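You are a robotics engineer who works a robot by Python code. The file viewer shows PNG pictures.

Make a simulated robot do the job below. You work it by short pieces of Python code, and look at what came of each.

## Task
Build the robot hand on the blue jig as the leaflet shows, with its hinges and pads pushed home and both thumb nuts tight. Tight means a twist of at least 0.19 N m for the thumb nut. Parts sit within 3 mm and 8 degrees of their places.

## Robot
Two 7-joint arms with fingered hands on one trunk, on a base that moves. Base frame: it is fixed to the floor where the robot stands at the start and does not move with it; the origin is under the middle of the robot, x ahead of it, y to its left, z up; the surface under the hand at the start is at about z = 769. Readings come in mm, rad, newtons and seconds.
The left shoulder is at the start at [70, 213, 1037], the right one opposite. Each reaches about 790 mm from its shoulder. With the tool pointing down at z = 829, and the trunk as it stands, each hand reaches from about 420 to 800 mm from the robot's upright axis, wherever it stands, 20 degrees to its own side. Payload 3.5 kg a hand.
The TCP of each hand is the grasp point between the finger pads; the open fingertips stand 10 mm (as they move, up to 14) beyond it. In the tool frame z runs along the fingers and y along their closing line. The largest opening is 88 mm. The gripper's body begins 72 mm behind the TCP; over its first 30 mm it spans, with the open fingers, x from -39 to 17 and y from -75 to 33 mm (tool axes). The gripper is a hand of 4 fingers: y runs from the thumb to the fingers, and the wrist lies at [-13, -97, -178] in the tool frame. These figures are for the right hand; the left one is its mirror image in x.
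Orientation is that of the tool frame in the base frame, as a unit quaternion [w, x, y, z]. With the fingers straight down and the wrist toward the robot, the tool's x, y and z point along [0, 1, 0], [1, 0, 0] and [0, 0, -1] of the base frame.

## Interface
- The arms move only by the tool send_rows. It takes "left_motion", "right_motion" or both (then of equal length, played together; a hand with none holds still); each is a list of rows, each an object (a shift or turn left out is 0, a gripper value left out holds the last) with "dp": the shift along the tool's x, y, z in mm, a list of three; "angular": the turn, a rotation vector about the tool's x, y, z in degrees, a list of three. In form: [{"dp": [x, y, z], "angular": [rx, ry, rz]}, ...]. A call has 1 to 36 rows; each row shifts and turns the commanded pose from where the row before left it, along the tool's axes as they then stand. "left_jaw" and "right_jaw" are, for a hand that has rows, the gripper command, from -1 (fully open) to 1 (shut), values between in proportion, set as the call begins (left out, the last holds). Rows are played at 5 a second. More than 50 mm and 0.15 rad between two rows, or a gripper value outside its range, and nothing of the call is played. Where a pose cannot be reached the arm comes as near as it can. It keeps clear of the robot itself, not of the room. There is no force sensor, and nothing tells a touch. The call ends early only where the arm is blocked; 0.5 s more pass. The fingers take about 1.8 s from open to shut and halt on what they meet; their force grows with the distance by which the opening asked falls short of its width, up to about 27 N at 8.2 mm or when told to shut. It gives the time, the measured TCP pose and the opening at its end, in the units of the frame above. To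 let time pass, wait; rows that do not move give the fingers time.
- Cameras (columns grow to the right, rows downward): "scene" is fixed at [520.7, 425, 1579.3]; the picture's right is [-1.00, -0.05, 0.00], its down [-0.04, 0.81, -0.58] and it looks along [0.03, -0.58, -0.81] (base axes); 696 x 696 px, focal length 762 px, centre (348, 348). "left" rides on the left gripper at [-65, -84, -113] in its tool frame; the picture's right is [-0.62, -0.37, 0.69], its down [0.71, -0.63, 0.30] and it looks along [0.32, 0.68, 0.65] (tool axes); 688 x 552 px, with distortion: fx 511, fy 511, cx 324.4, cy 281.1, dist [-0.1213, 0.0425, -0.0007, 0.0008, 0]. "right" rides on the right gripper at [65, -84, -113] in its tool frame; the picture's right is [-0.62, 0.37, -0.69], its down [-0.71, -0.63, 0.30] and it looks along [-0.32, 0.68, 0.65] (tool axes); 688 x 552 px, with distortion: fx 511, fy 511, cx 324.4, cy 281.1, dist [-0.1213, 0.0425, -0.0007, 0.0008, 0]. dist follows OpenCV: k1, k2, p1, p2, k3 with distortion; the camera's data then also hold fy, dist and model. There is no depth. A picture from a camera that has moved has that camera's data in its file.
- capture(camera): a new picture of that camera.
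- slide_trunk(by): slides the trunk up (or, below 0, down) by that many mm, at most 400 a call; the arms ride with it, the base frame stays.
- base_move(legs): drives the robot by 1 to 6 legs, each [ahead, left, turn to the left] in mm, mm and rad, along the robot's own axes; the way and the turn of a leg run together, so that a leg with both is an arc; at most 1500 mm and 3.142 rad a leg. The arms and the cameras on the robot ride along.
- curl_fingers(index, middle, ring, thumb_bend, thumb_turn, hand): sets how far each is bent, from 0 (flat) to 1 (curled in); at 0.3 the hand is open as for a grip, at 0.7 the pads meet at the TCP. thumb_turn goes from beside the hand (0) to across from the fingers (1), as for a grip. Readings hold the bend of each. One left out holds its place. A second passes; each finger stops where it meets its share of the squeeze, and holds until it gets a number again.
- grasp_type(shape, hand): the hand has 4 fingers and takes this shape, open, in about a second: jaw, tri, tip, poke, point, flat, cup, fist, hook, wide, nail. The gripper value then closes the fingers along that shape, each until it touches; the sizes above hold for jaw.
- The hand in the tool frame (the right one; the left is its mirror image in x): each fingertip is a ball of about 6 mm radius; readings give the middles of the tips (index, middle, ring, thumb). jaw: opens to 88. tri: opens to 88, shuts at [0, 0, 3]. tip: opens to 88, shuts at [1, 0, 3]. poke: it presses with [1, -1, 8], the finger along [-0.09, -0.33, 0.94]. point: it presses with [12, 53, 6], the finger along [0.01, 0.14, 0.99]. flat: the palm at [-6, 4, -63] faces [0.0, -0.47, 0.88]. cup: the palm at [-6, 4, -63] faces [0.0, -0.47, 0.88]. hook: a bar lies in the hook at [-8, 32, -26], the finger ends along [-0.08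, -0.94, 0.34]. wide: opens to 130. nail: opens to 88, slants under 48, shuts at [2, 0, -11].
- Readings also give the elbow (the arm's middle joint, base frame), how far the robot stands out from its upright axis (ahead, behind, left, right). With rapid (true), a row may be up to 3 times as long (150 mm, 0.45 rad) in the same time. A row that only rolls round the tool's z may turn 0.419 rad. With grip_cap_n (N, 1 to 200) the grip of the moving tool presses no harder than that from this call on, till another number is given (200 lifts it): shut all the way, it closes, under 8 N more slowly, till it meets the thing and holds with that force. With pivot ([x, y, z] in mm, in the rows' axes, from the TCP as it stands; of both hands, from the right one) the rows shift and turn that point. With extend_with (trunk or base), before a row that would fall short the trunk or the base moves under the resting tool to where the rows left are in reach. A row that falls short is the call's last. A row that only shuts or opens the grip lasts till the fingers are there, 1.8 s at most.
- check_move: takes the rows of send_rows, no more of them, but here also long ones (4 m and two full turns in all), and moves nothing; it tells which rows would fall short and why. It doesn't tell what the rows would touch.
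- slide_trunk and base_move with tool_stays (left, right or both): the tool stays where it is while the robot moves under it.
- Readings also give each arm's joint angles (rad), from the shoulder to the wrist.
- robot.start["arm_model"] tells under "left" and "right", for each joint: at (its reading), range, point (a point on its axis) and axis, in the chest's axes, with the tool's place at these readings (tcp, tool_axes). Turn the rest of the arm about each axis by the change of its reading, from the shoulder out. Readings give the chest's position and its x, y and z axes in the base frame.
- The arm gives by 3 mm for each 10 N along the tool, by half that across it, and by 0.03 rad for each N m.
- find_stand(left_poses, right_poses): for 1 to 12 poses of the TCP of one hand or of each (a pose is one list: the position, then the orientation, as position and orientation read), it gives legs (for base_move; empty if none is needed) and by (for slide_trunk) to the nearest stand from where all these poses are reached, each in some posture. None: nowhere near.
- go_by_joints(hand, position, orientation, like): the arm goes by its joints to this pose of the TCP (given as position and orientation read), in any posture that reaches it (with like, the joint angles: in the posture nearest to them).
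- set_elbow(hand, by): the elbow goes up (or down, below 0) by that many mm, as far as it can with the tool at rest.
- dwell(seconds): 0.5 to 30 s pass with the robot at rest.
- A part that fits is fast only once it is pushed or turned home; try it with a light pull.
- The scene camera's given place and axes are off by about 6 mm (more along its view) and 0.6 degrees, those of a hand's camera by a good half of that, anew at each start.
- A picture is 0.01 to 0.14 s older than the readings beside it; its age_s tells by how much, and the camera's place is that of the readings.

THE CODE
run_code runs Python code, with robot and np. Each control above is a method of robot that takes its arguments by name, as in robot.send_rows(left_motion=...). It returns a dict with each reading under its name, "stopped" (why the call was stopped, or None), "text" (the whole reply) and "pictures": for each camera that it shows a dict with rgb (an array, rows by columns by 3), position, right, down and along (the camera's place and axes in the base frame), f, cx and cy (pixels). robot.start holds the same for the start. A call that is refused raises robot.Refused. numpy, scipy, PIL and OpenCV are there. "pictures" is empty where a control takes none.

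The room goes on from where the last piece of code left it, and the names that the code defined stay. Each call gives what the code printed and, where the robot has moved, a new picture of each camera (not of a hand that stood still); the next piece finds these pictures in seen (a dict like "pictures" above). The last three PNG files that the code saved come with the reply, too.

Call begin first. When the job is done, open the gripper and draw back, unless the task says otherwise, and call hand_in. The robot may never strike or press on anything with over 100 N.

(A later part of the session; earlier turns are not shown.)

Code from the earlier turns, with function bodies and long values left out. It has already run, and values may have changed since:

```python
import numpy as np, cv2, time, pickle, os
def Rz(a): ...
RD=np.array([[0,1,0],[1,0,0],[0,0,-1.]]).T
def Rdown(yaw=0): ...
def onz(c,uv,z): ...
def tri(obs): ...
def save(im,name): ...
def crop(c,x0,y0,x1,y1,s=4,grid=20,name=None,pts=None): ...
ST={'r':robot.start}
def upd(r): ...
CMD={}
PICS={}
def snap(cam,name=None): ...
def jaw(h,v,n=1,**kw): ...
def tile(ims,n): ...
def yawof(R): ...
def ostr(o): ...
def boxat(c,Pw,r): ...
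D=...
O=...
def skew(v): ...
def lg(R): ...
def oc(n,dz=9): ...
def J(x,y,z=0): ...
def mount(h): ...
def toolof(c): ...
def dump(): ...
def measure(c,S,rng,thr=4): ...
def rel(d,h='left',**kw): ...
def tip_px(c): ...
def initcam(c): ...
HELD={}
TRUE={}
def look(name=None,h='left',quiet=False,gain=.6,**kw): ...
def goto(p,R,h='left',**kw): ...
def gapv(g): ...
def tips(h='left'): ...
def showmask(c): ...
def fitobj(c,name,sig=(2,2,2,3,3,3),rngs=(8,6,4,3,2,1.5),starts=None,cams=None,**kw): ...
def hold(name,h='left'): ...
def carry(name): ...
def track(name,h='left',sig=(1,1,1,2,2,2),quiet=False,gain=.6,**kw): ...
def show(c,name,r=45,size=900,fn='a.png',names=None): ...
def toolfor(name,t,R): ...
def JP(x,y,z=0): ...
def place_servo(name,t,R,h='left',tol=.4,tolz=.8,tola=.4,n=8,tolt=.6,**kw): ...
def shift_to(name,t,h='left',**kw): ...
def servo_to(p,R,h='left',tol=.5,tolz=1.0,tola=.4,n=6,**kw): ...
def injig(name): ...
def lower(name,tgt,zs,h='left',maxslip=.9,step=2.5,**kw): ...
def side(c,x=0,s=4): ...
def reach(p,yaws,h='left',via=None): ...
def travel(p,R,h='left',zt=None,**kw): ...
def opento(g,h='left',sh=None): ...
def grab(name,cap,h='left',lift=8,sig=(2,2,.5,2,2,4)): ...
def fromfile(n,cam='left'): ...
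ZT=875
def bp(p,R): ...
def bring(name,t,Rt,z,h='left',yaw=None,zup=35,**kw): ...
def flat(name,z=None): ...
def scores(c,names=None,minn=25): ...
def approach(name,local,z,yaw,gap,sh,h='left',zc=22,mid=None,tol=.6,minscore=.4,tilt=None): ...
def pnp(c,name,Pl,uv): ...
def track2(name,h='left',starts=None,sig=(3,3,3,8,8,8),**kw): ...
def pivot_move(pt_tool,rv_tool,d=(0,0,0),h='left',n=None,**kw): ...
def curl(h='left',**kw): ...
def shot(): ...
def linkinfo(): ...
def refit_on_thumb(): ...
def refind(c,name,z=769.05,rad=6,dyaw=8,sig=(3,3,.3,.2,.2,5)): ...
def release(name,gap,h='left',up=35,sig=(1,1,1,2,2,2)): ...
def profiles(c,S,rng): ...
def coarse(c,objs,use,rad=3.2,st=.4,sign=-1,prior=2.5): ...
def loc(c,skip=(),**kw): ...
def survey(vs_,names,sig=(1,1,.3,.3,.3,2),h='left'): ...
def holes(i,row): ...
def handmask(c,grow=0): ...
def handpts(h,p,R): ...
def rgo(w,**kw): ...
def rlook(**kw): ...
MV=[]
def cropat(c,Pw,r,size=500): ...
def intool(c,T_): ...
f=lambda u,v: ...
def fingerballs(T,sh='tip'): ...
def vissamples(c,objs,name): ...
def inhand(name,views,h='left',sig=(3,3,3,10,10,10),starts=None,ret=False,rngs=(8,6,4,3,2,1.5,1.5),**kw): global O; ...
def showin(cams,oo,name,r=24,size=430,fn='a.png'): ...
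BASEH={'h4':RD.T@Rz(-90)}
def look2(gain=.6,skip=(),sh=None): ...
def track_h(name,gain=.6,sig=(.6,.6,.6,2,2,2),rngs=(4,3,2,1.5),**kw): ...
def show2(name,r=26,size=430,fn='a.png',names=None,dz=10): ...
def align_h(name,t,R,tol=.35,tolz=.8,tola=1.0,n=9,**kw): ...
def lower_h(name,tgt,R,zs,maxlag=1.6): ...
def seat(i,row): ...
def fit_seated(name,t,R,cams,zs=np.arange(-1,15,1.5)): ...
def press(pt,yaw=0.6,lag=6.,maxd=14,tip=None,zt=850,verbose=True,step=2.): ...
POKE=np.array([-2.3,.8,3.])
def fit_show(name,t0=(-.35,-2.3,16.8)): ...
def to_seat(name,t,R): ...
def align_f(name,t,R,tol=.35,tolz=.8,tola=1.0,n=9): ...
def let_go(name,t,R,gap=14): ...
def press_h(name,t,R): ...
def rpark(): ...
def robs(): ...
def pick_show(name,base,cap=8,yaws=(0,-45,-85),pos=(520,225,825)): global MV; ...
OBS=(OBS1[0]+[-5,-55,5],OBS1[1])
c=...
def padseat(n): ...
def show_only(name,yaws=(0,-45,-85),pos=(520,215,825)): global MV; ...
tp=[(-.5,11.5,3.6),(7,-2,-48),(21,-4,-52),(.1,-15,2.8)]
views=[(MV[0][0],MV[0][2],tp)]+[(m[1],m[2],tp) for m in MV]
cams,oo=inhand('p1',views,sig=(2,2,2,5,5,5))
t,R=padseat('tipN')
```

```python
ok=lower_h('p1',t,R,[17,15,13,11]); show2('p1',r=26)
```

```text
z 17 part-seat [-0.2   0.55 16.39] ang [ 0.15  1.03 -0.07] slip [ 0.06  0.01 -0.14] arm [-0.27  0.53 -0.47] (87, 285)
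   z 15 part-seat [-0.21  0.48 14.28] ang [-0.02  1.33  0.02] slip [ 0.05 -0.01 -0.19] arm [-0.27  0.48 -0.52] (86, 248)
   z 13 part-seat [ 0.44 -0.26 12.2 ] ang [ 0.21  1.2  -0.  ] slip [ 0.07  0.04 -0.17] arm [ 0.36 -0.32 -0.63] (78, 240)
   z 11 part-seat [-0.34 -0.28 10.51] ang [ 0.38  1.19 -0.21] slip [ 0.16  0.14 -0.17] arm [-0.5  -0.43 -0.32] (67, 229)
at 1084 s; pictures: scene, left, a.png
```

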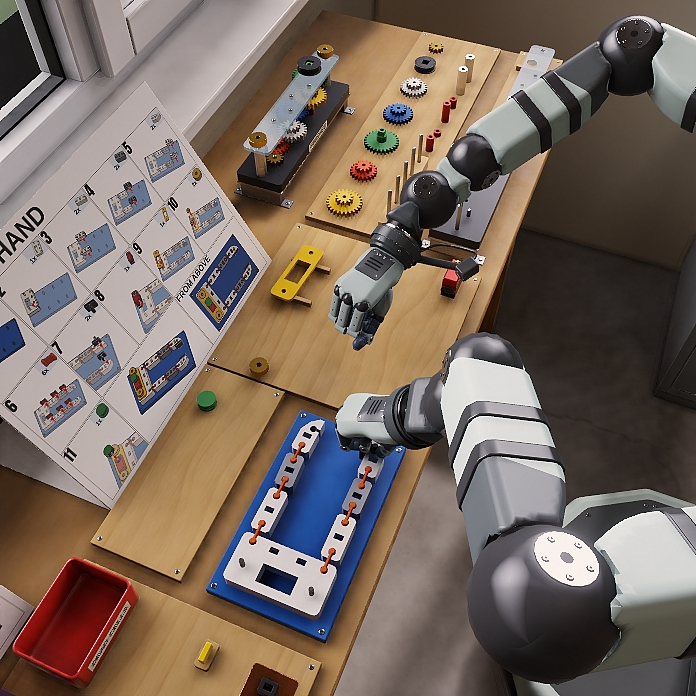

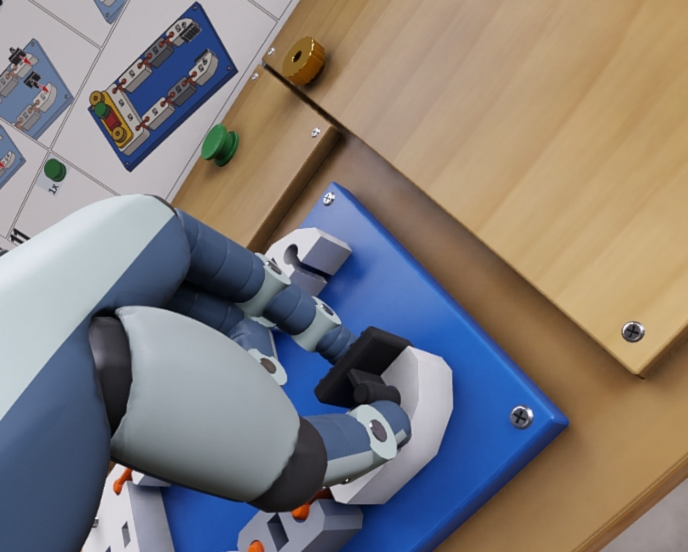

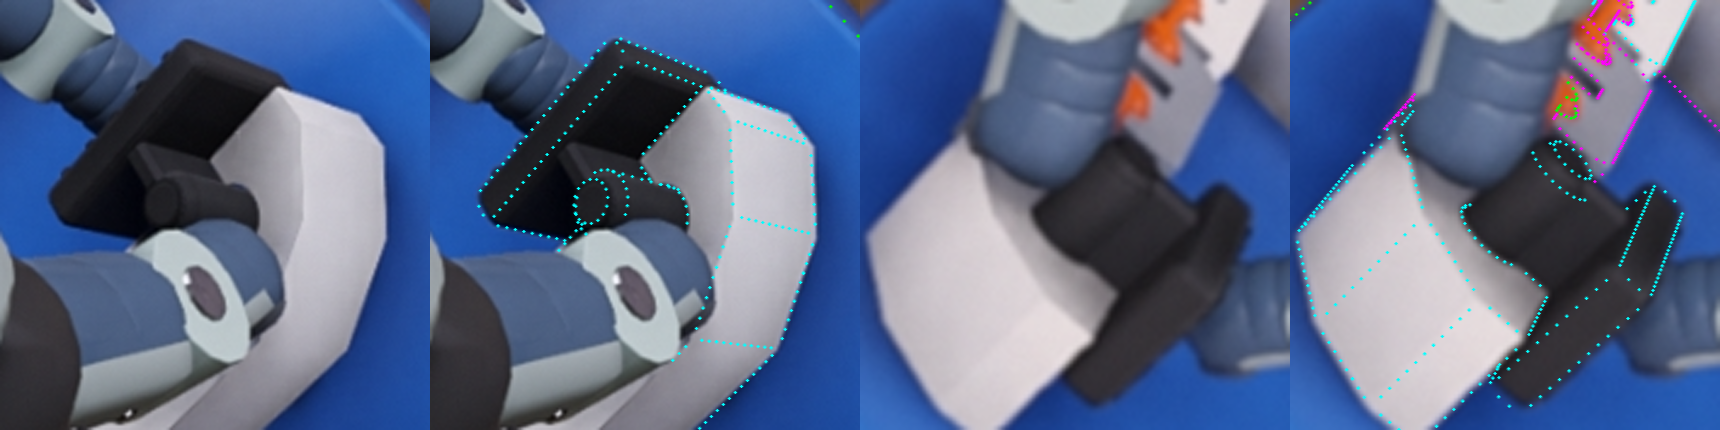

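```python
z=let_go('p1',t,R,gap=27)
```

```text
p1 above seat [ 0.21 -0.19 -0.12] [-0.32  1.12  0.12] (66, 222)
   p1 above seat [ 0.26 -0.17 -0.11] [-0.4   1.02  0.23] (72, 227)
at 1088 s; pictures: scene, left, a.png
```

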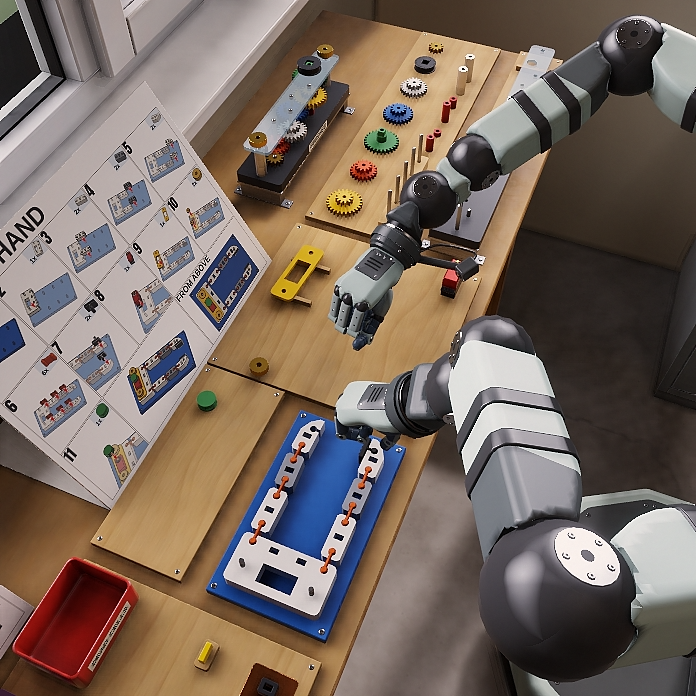

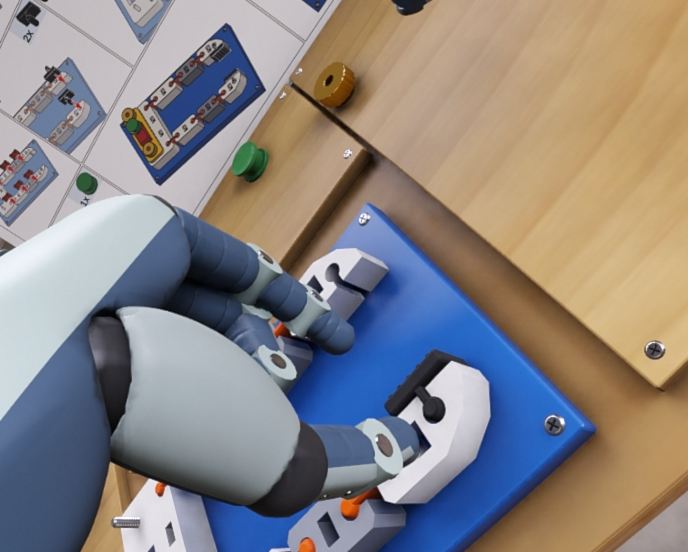

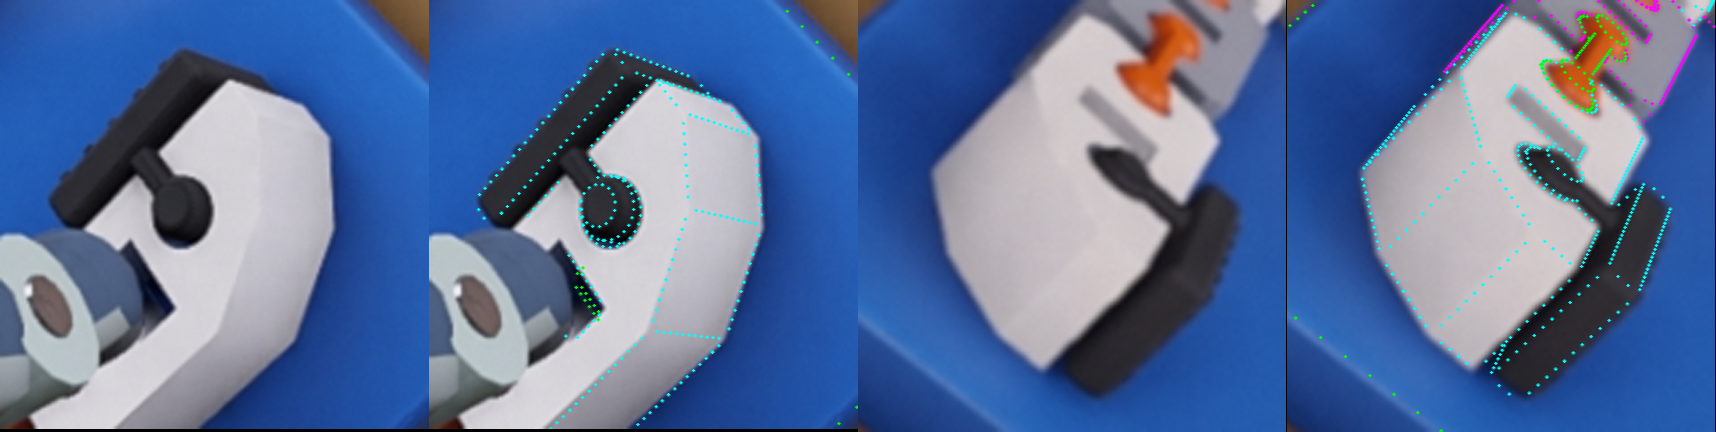

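```python
def press_p(name,t,R):
    flat(name)
    e=press(t+R@[2.,0,19.9],tip=POKE)
    cams=look2(skip=[name]); z=fit_seated(name,t,R,cams,zs=np.arange(-1.5,3,.75)); flat(name); show2(name,r=28); return z
press_p('p1',t,R); dump()
ims=[]
for cc in PICS['press']:
    b=boxat(cc,t+[0,0,20],26); ims.append(crop(cc,*b,500/(b[2]-b[0]),grid=0))
save(tile(ims,2),'b.png')
```

```text
at [487.01 171.31 804.96] err [ 0.42 -0.13 -0.02] [-0.25 -0.24 -0.19] tries 3 n (1197, 0.21)
   depth 0 arm gives [-0.18 -0.83 -0.06] tip-pt [-3.78 -1.37  7.44]
   p1 above seat [ 0.31 -0.16 -0.32] [-0.39  1.1   0.17] (75, 219)
at 1097 s; pictures: scene, left, a.png, b.png
```

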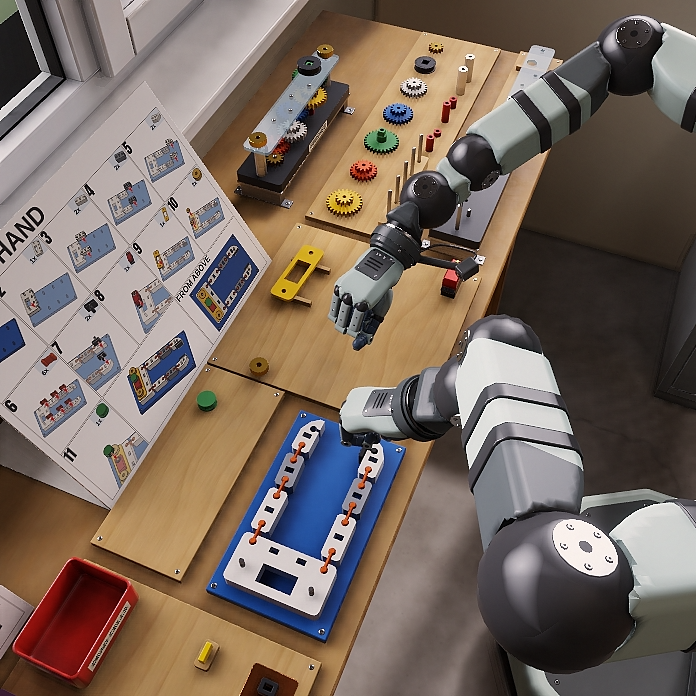

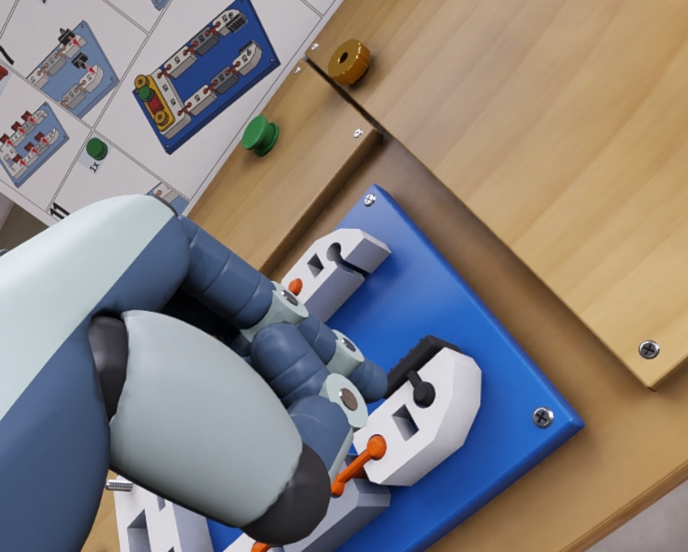

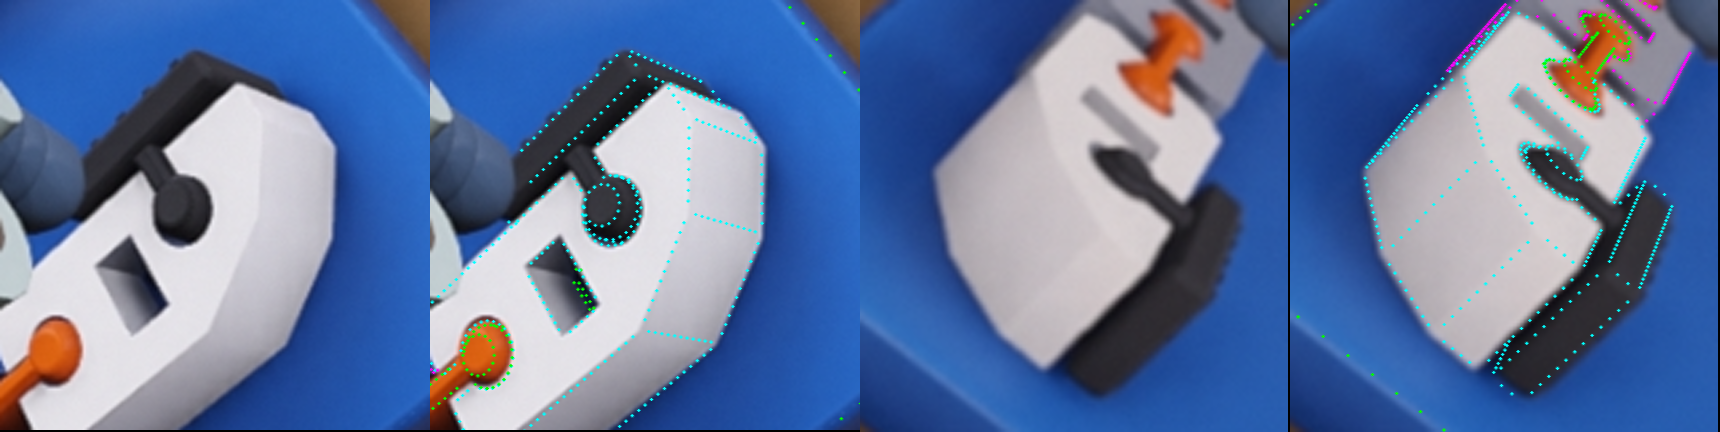

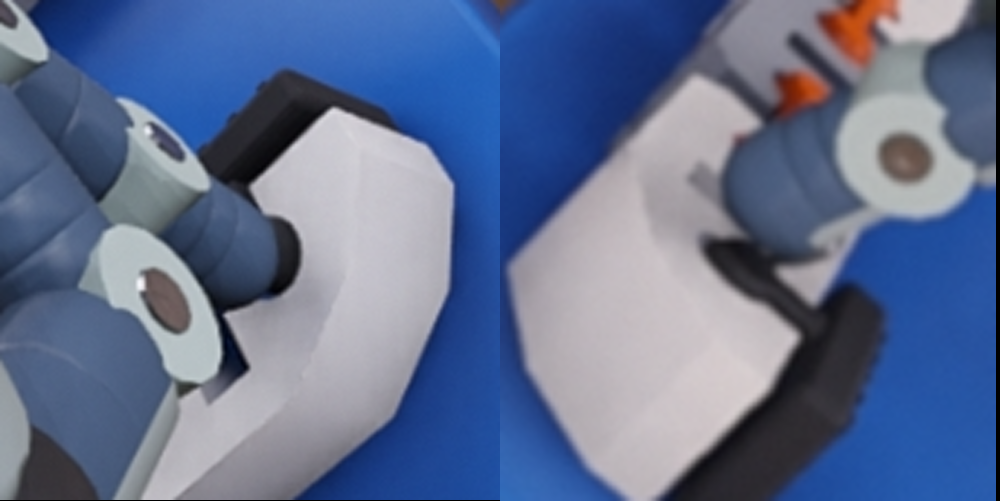

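```python
src=open('/workdir/lib18.py').read().replace("np.hypot(*(tw-pt)[:2])>3.5","(np.hypot(*(tw-pt)[:2])>4.5 and d>2)")
open('/workdir/lib18.py','w').write(src); exec(src)
print(tips()[0])
def press_p(name,t,R,off=3.):
    flat(name)
    e=press(t+R@[off,0,19.9],tip=POKE)
    cams=look2(skip=[name]); z=fit_seated(name,t,R,cams,zs=np.arange(-1.5,3,.75)); flat(name); show2(name,r=28)
    ims=[]
    for cc in PICS['press']:
        b=boxat(cc,t+[0,0,20],26); ims.append(crop(cc,*b,500/(b[2]-b[0]),grid=0))
    save(tile(ims,2),'b.png'); return z
press_p('p1',t,R,4.); dump()
```

```text
[-2.8 -2.8  1.5]
  at [488.6  171.02 804.53] err [ 0.01 -0.45 -0.45] [0.22 0.02 0.29] tries 1 n (1208, 0.21)
   depth 0 arm gives [-0.73  0.01 -0.18] tip-pt [-4.31 -0.54  7.31]
   depth 2.0 arm gives [-0.26 -0.08  0.52] tip-pt [-4.03 -0.53  6.01]
   depth 4.0 arm gives [-0.21 -0.56  2.9 ] tip-pt [-2.4   0.01  6.19]
   depth 6.0 arm gives [-0.5  -0.7   4.61] tip-pt [-2.69 -0.13  5.9 ]
   depth 8.0 arm gives [ 0.12 -0.67  6.47] tip-pt [-2.05 -0.11  5.76]
   p1 above seat [ 0.47 -0.2  -0.37] [-0.15  0.85  0.22] (52, 233)
at 1105 s; pictures: scene, a.png, b.png
```

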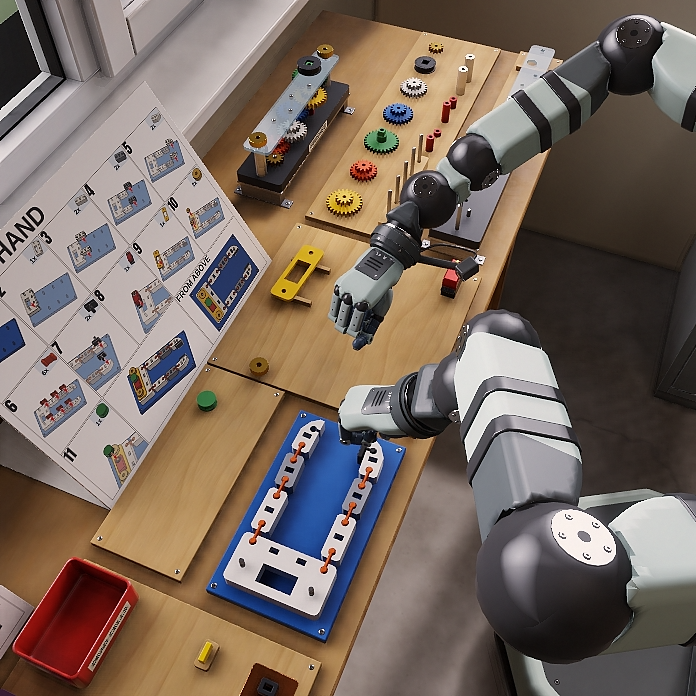

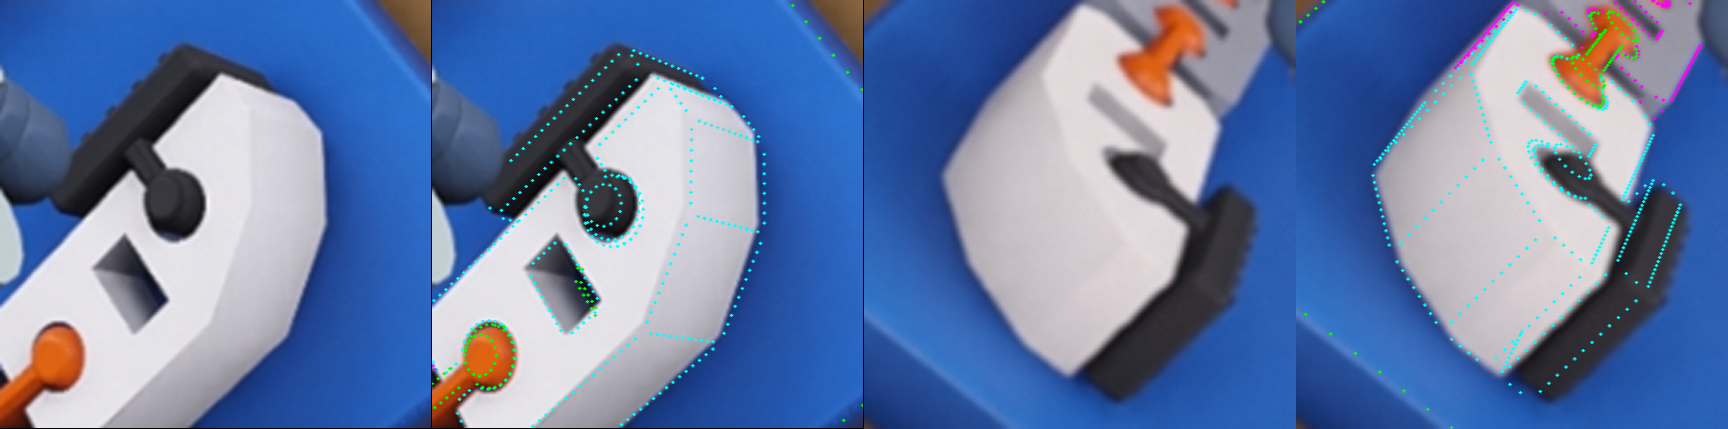

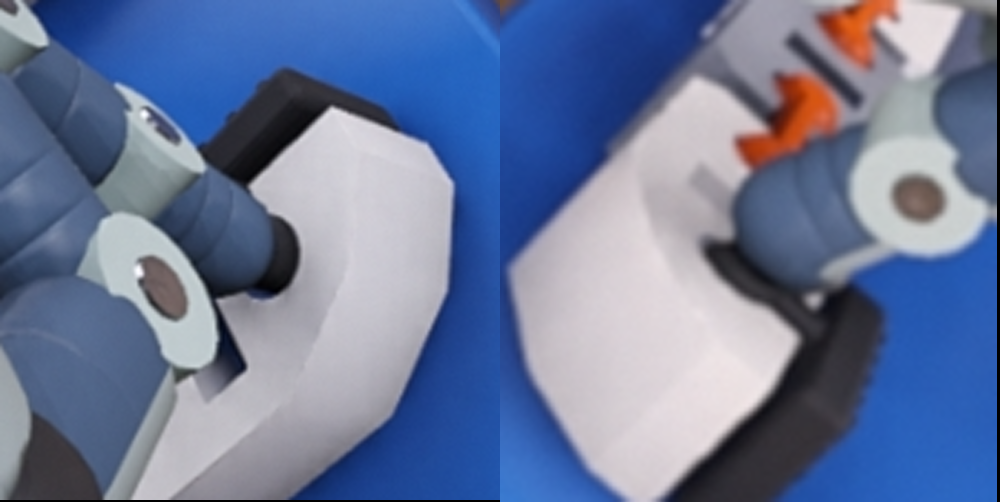

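```python
def refit(names,cams,sig=(1,1,.01,.01,.01,3),starts=None):
    for n in names:
        out=fitobj(None,n,sig,rngs=(5,3,2,1.5),cams=list(cams),starts=starts or [[0,0,0,0,0,a] for a in (0,-2.5,2.5)]); print(n,*injig(n),out['score'])
cams=look2(skip=['tipN','p1','h5','g2'])
refit(['tipN','g2','w1'],cams); refit(['p1','h5'],cams,sig=(1.5,1.5,1,.01,.01,3),starts=[[a,0,0,0,0,b] for a in (0,1) for b in (0,2.5)])
show2('p1',r=34)
```

```text
tipN [143.07 -42.14   0.15] [-0.    0.    3.63] (359, 519)
g2 [ 93.87 -42.44   0.15] [  0.     0.   178.84] (215, 420)
w1 [ 40.95 -42.22   0.15] [-0.    0.   -0.65] (157, 231)
p1 [153.68 -37.3   -0.33] [ 0.    0.   92.05] (97, 232)
h5 [118.32 -42.46  -0.52] [ 0.    0.   -0.61] (79, 194)
at 1105 s; pictures: a.png
```

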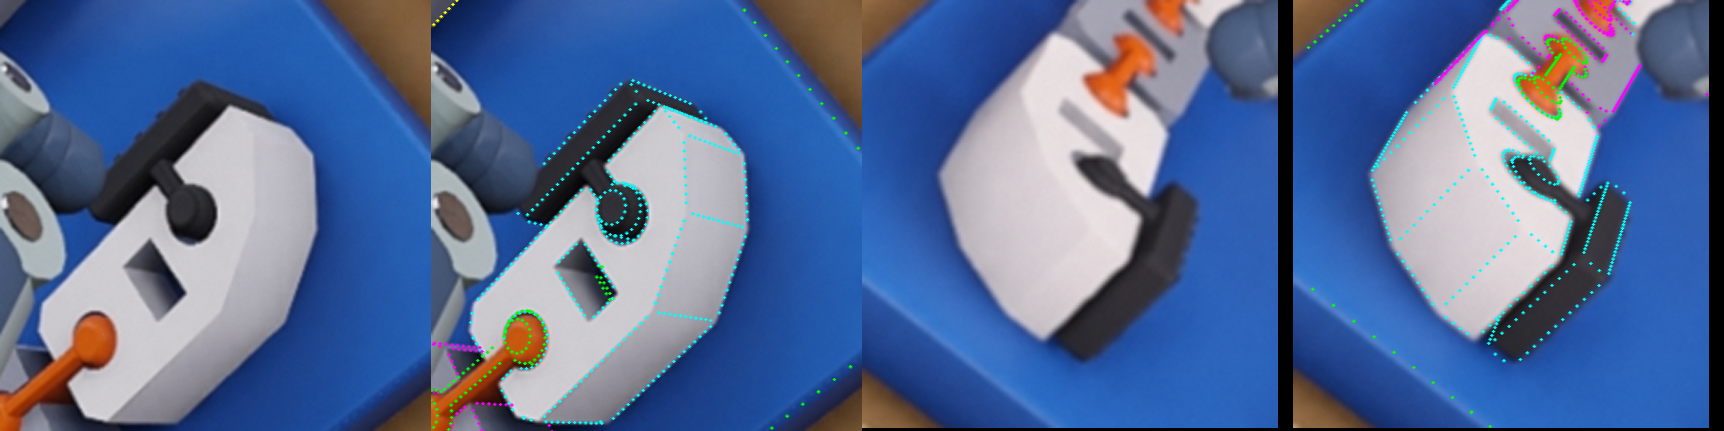

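```python
rel((0,0,ZT-CMD['left'][0][2]),step=15); rpark()
opento(29,'left','tip')
travel([597,-25,ZT],Rdown(-60),yaw=-60); look(quiet=True)
travel([596,-118,ZT],Rdown(-14),yaw=-14); c=look(quiet=True)
travel([596,-118,835],Rdown(-14),yaw=-14); c=look(quiet=True); print(c['position'],scores(c))
cr=rlook(); cs=snap('scene')
save(crop(cr,40,100,360,420,3),'a.png'); save(crop(cs,330,100,560,330,4),'b.png')
```

```text
[ 504.21 -159.52  944.24] {'p2': 0.59, 'n2': 0.68, 'strap': 0.33, 'trayB': 0.88}
at 1121 s; pictures: scene, right, left, a.png, b.png
```

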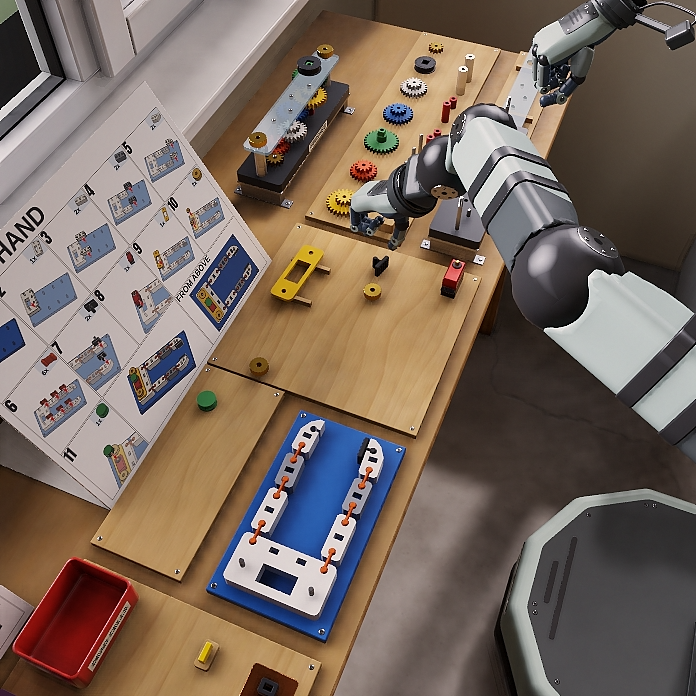

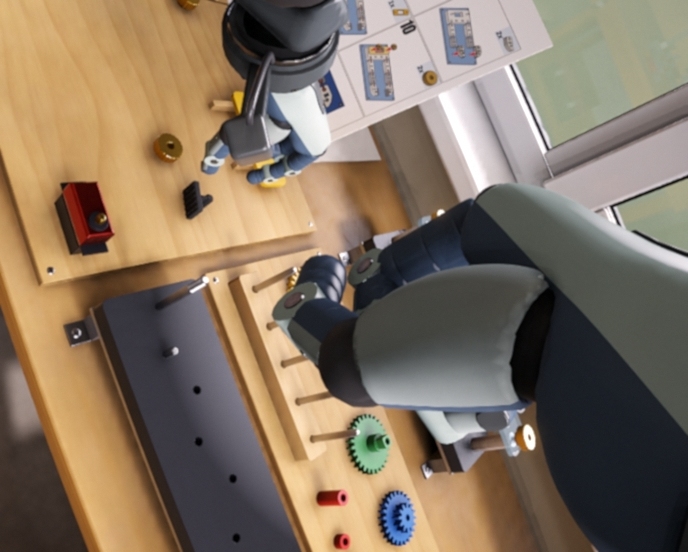

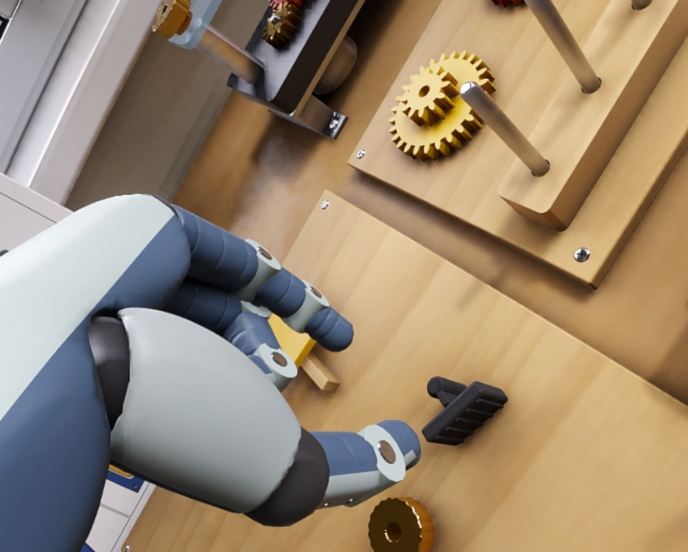

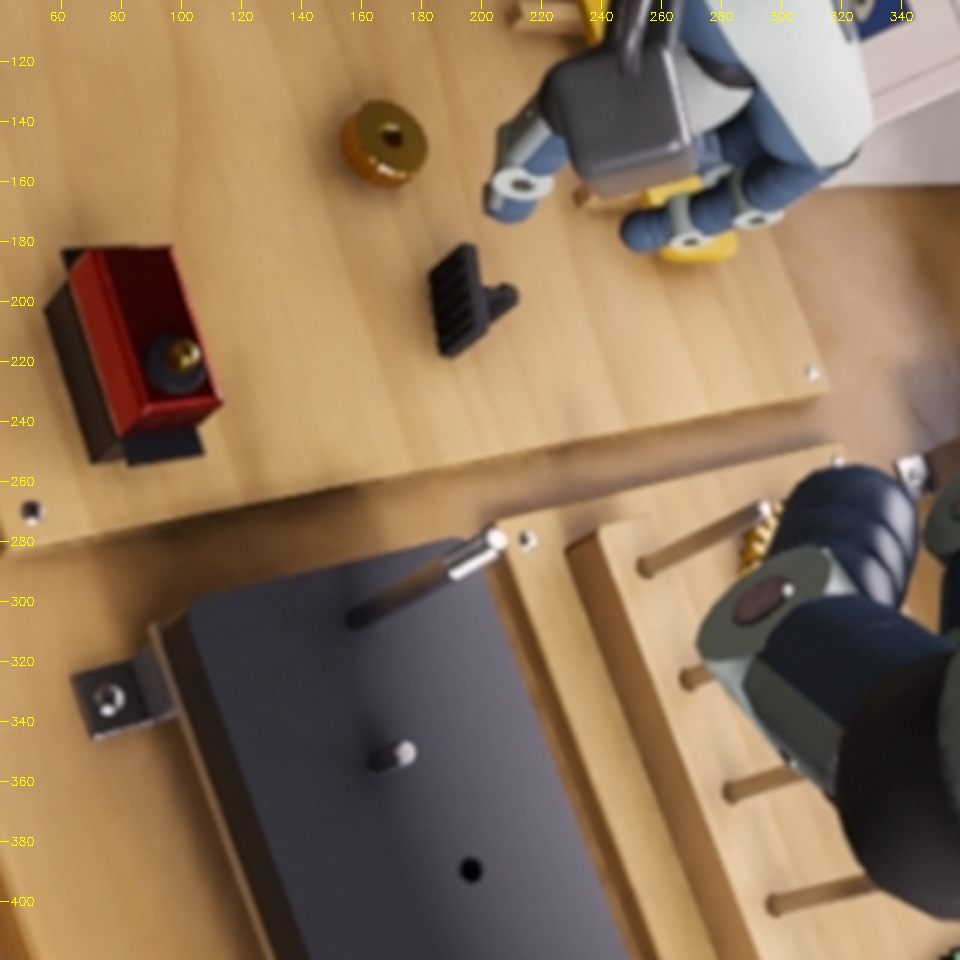

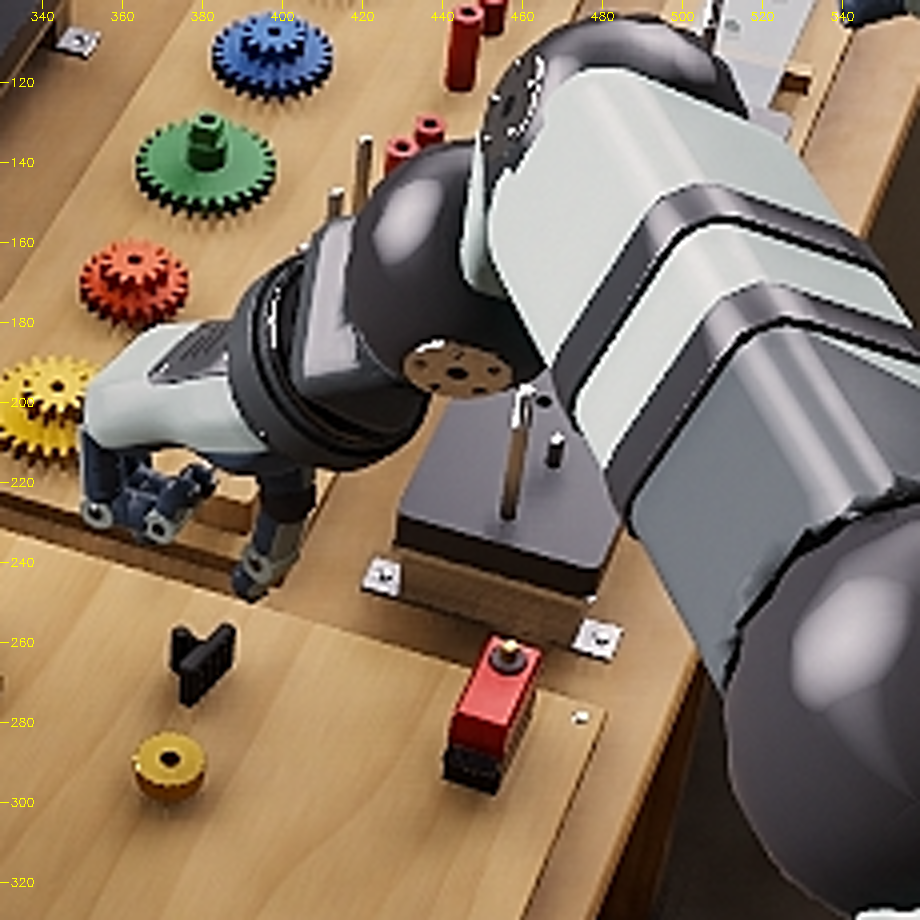

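```python
print(tri([(cr,(205.5,279.5)),(cs,(461,197))]),tri([(cr,(158,307)),(cs,(457,228))]))
print(tri([(cr,(295,269.5)),(c,(468,89))]))
print(tri([(cr,(100.5,217.5)),(cs,(457,262))]), O['servo']['t'])
for uv in [(221,131),(271,157),(248,165),(232,121)]: print(onz(cr,uv,944))
```

```text
(array([ 506.85, -199.4 ,  859.42]), [array([-10.3,  -0. ]), array([-2.6, -3.7])]) (array([ 505.79, -199.7 ,  799.58]), [array([-9.1,  0.3]), array([-2.8, -3.2])])
(array([ 615.41, -205.06,  837.27]), [array([-0.8,  0.3]), array([-1.8, -1.2])])
(array([ 484.42, -132.37,  804.02]), [array([-8.6,  0.1]), array([-2.9, -2.8])]) [ 486.82 -125.69  770.98]
[ 488.24 -147.51  944.  ]
[ 515.62 -161.57  944.  ]
[ 497.57 -165.81  944.  ]
[ 497.77 -141.64  944.  ]
at 1121 s; pictures: none, as the robot has not moved
```

```python
out=fitobj(None,'p2',(1,1,.01,.01,.01,2),rngs=(3,2,1.5),cams=[c,PICS['nearpad']]); print(ostr(O['p2']),out['score'])
Rg=Rdown(yawof(O['p2']['R'])-180); G=O['p2']['t']+O['p2']['R']@[4.9,0,0]; G[2]=786.8; G=G-Rg@[-.8,-1.0,0]
servo_to(G+[0,0,16],Rg,tol=.8,step=10); c=servo_to(G,Rg,tol=.45,tolz=.8,step=6); show(c,'p2',r=30,size=500,fn='b.png')
jaw('left',1,grip_cap_n=8); print('gap',ST['r']['left_finger_gap'],tips().tolist())
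hold('p2'); BASEH['p2']=RD.T@Rz(180)
c0=track('p2',sig=(2,2,.5,4,4,5),starts=[np.zeros(6),[1.5,0,0,0,0,0],[-1.5,0,0,0,0,0]],gain=0)
rel((0,0,6),step=3); c=track('p2',sig=(1,1,1,3,3,3),gain=0); print(lg(HELD['p2'][2]@BASEH['p2'].T),tips().tolist())
upd(robot.dwell(seconds=2)); c=track('p2',sig=(1,1,1,3,3,3),gain=0)
show(c,'p2',r=30,size=500)
```

```text
[ 600.57 -119.36  768.78] yaw 166.04 tilt [0. 0.] (108, 279)
  at [ 596.94 -117.78  803.53] err [-0.04 -0.14  0.73] [ 0.21  0.22 -0.11] tries 3 n (263, 0.23)
  at [ 597.36 -117.86  786.13] err [ 0.38 -0.21 -0.67] [ 0.17  0.24 -0.11] tries 1 n (223, 0.2)
gap 17.4 [[-1.0, 13.3, 3.0], [7.6, -3.8, -43.2], [20.6, -6.1, -50.1], [0.1, -12.8, 1.9]]
   p2 [ 601.25 -120.15  769.06] yaw 163.34 tilt [0.17 1.69] | in hand [-1.02  4.84 17.31] slip [ 1.16 -0.62  0.01] [ 0.17  1.71 -2.67] | fit (71, 0.22) (43, 83) cam (118, 0.1) t-c [ 4.39  2.3  -3.12]
   p2 [ 601.52 -119.32  774.65] yaw 162.34 tilt [-0.3   1.59] | in hand [-1.21  4.97 17.39] slip [ 0.08 -0.21 -0.08] [-0.51 -0.06 -0.97] | fit (77, 0.23) (49, 92) cam (137, 0.09) t-c [ 4.57  3.34 -3.45]
[ 1.23 -0.81  3.53] [[-1.4, 14.2, 3.3], [6.7, -3.4, -45.8], [20.7, -4.8, -53.3], [0.3, -14.4, 1.9]]
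   p2 [ 602.06 -118.74  774.69] yaw 162.36 tilt [-0.48  1.83] | in hand [-1.22  4.99 17.49] slip [ 0.01 -0.02 -0.1 ] [-0.19  0.25 -0.01] | fit (77, 0.22) (49, 90) cam (140, 0.11) t-c [ 5.1   3.93 -3.32]
at 1129 s; pictures: scene, left, b.png, a.png
```

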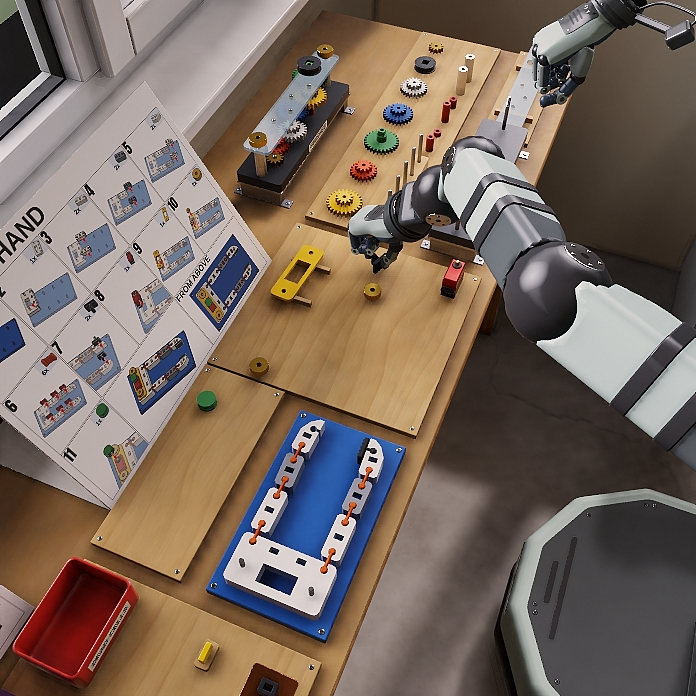

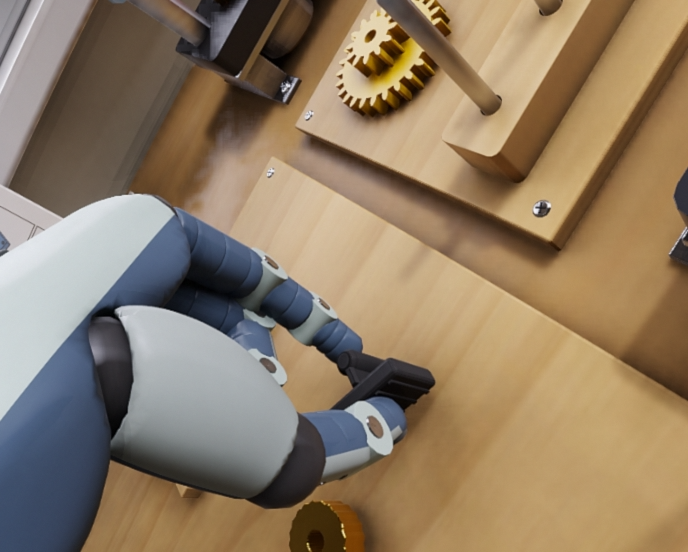

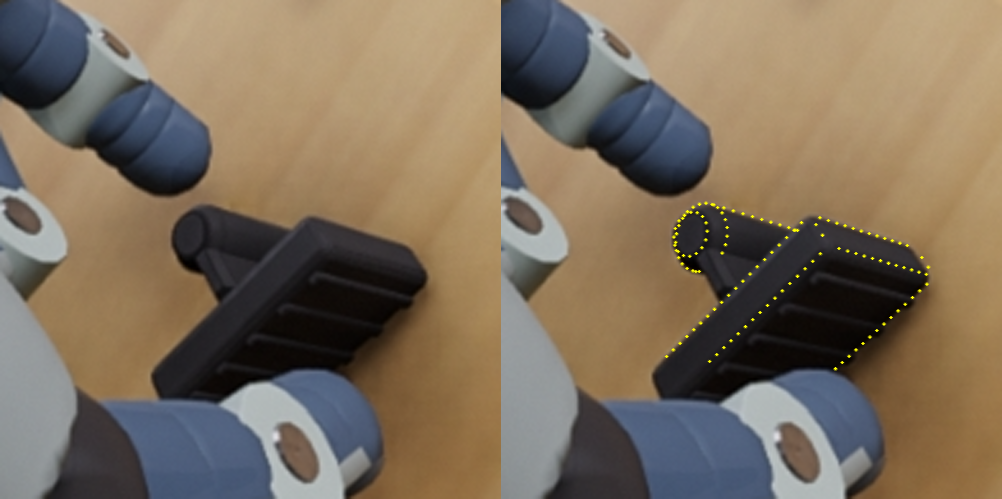

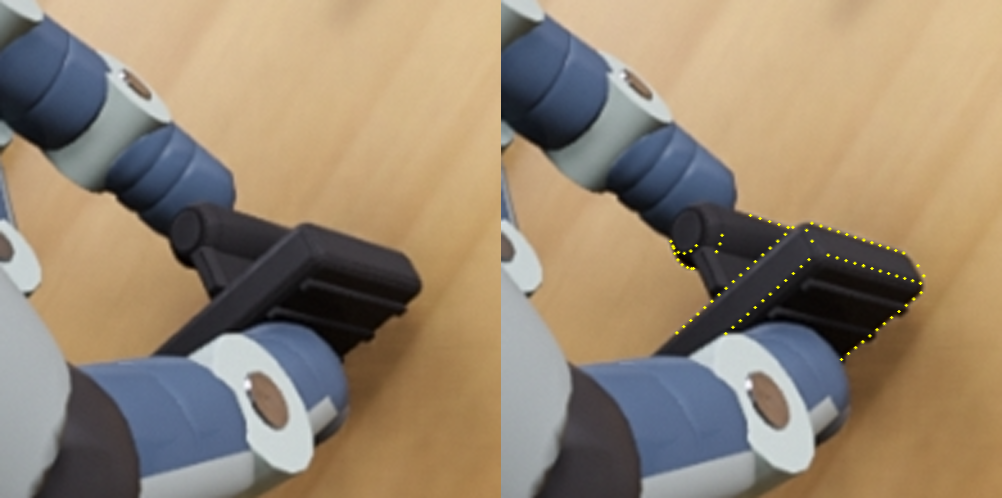

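```python
rel((0,0,ZT-CMD['left'][0][2]),step=12)
travel([590,0,ZT],Rdown(-14),yaw=-14)
show_only('p2')
tp=[(-1.4,14,3.3),(7,-2,-48),(21,-4,-52),(.2,-13.6,1.9)]
views=[(MV[0][0],MV[0][2],tp)]+[(m[1],m[2],tp) for m in MV]
cams,oo=inhand('p2',views,sig=(2,2,2,5,5,5)); showin(cams,oo,'p2',r=28,fn='b.png')
refit(['tipF'],[m[0] for m in MV]+[MV[0][1]])
t,R=padseat('tipF'); to_seat('p2',t,R)
```

```text
gap 16.7
  in hand [-0.56  5.13 17.35] rot [1.72 0.63 1.25] (146, 481) sd [0.14 0.09 0.1  0.34 0.5  0.35]
tipF [143.29  41.91   0.15] [-0.    0.   -1.35] (665, 812)
tool yaw 0.512961800892391
(73, 256) [-0.77  5.23 17.84] [2.27 0.96 4.01]
   p2 err [ 0.13 -0.29 -0.53] [ 0.63  0.44 -0.74] tries 2 in hand [-0.75  5.15 18.03] (94, 256)
at 1155 s; pictures: scene, right, left, b.png, a.png
```

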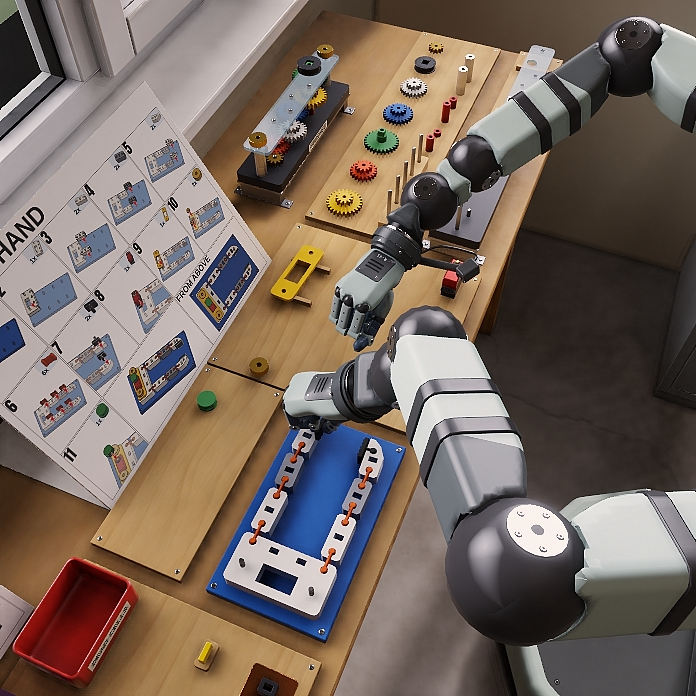

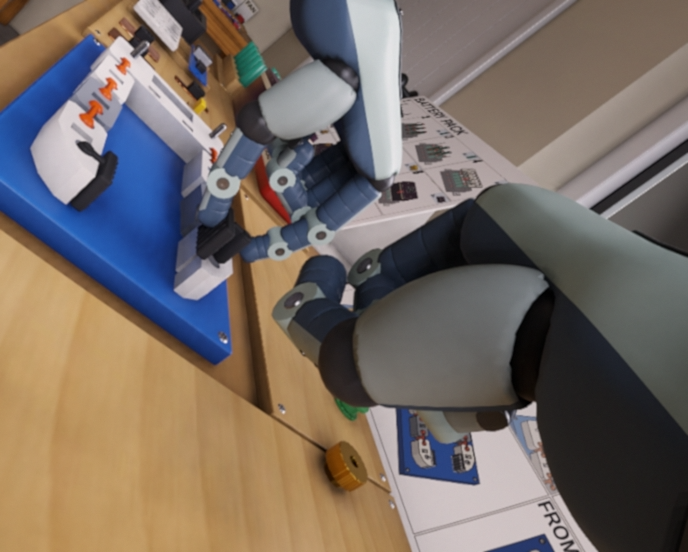

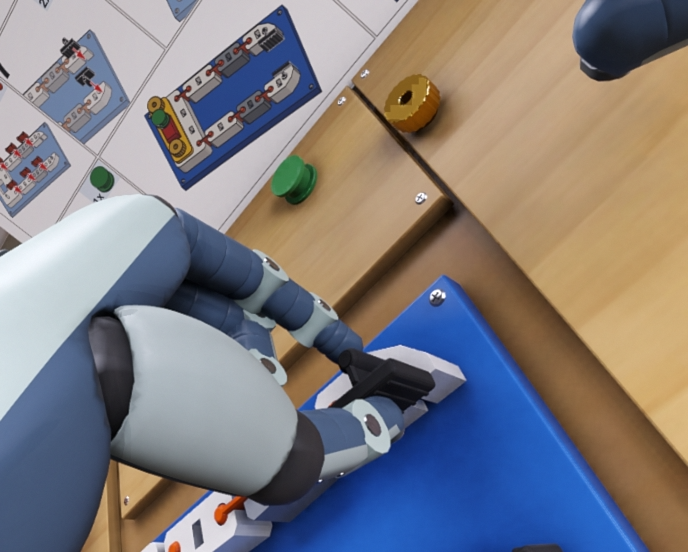

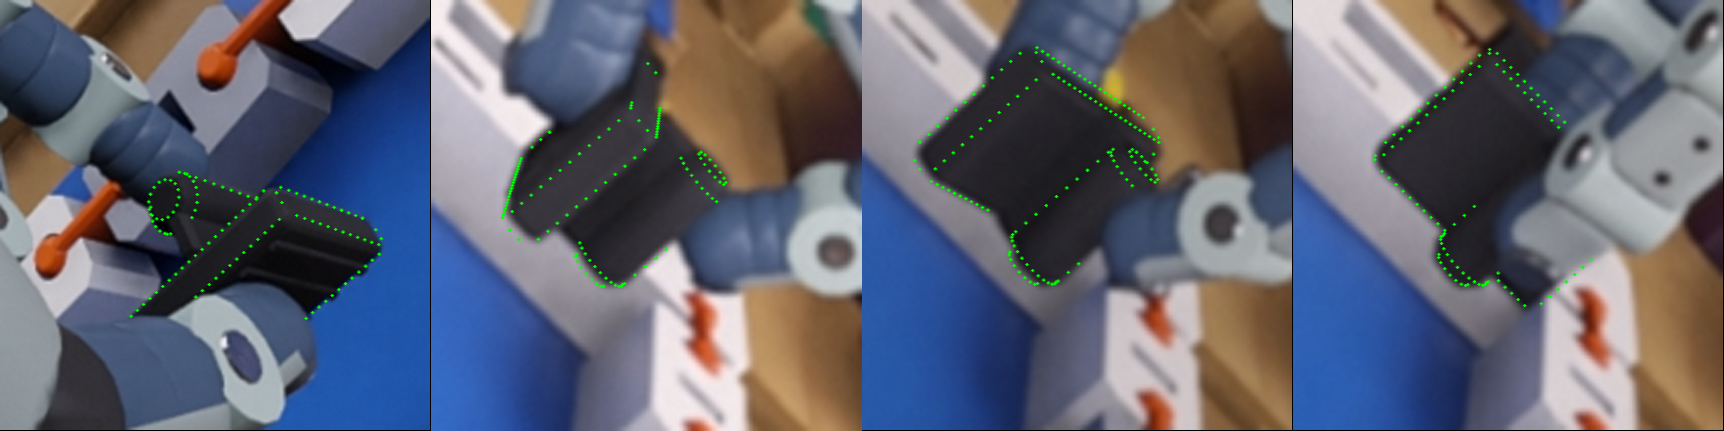

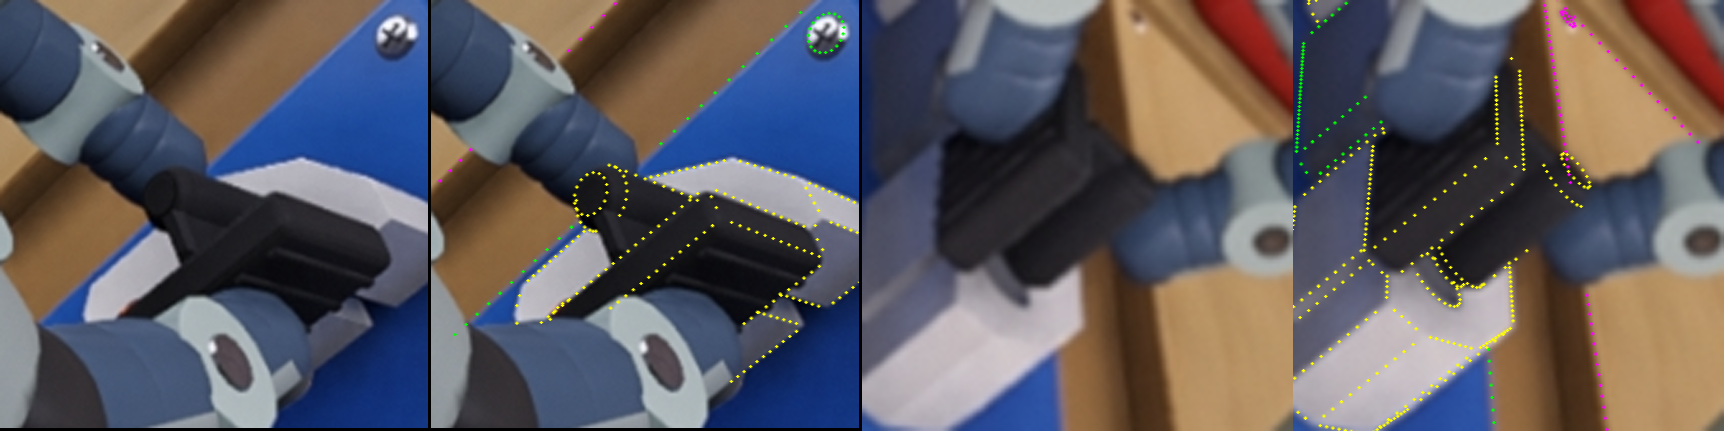

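```python
print(lg(HELD['p2'][2]@BASEH['p2'].T))
ok=lower_h('p2',t,R,[17,15,13,11.3]); show2('p2',r=26)
```

```text
[2.65 1.4  4.86]
   z 17 part-seat [-0.53 -1.25 18.77] ang [-0.3   0.28 -0.42] slip [ 0.02 -0.36  0.03] arm [-0.55 -0.9   1.73] (87, 255)
   LAGS
at 1156 s; pictures: scene, a.png
```

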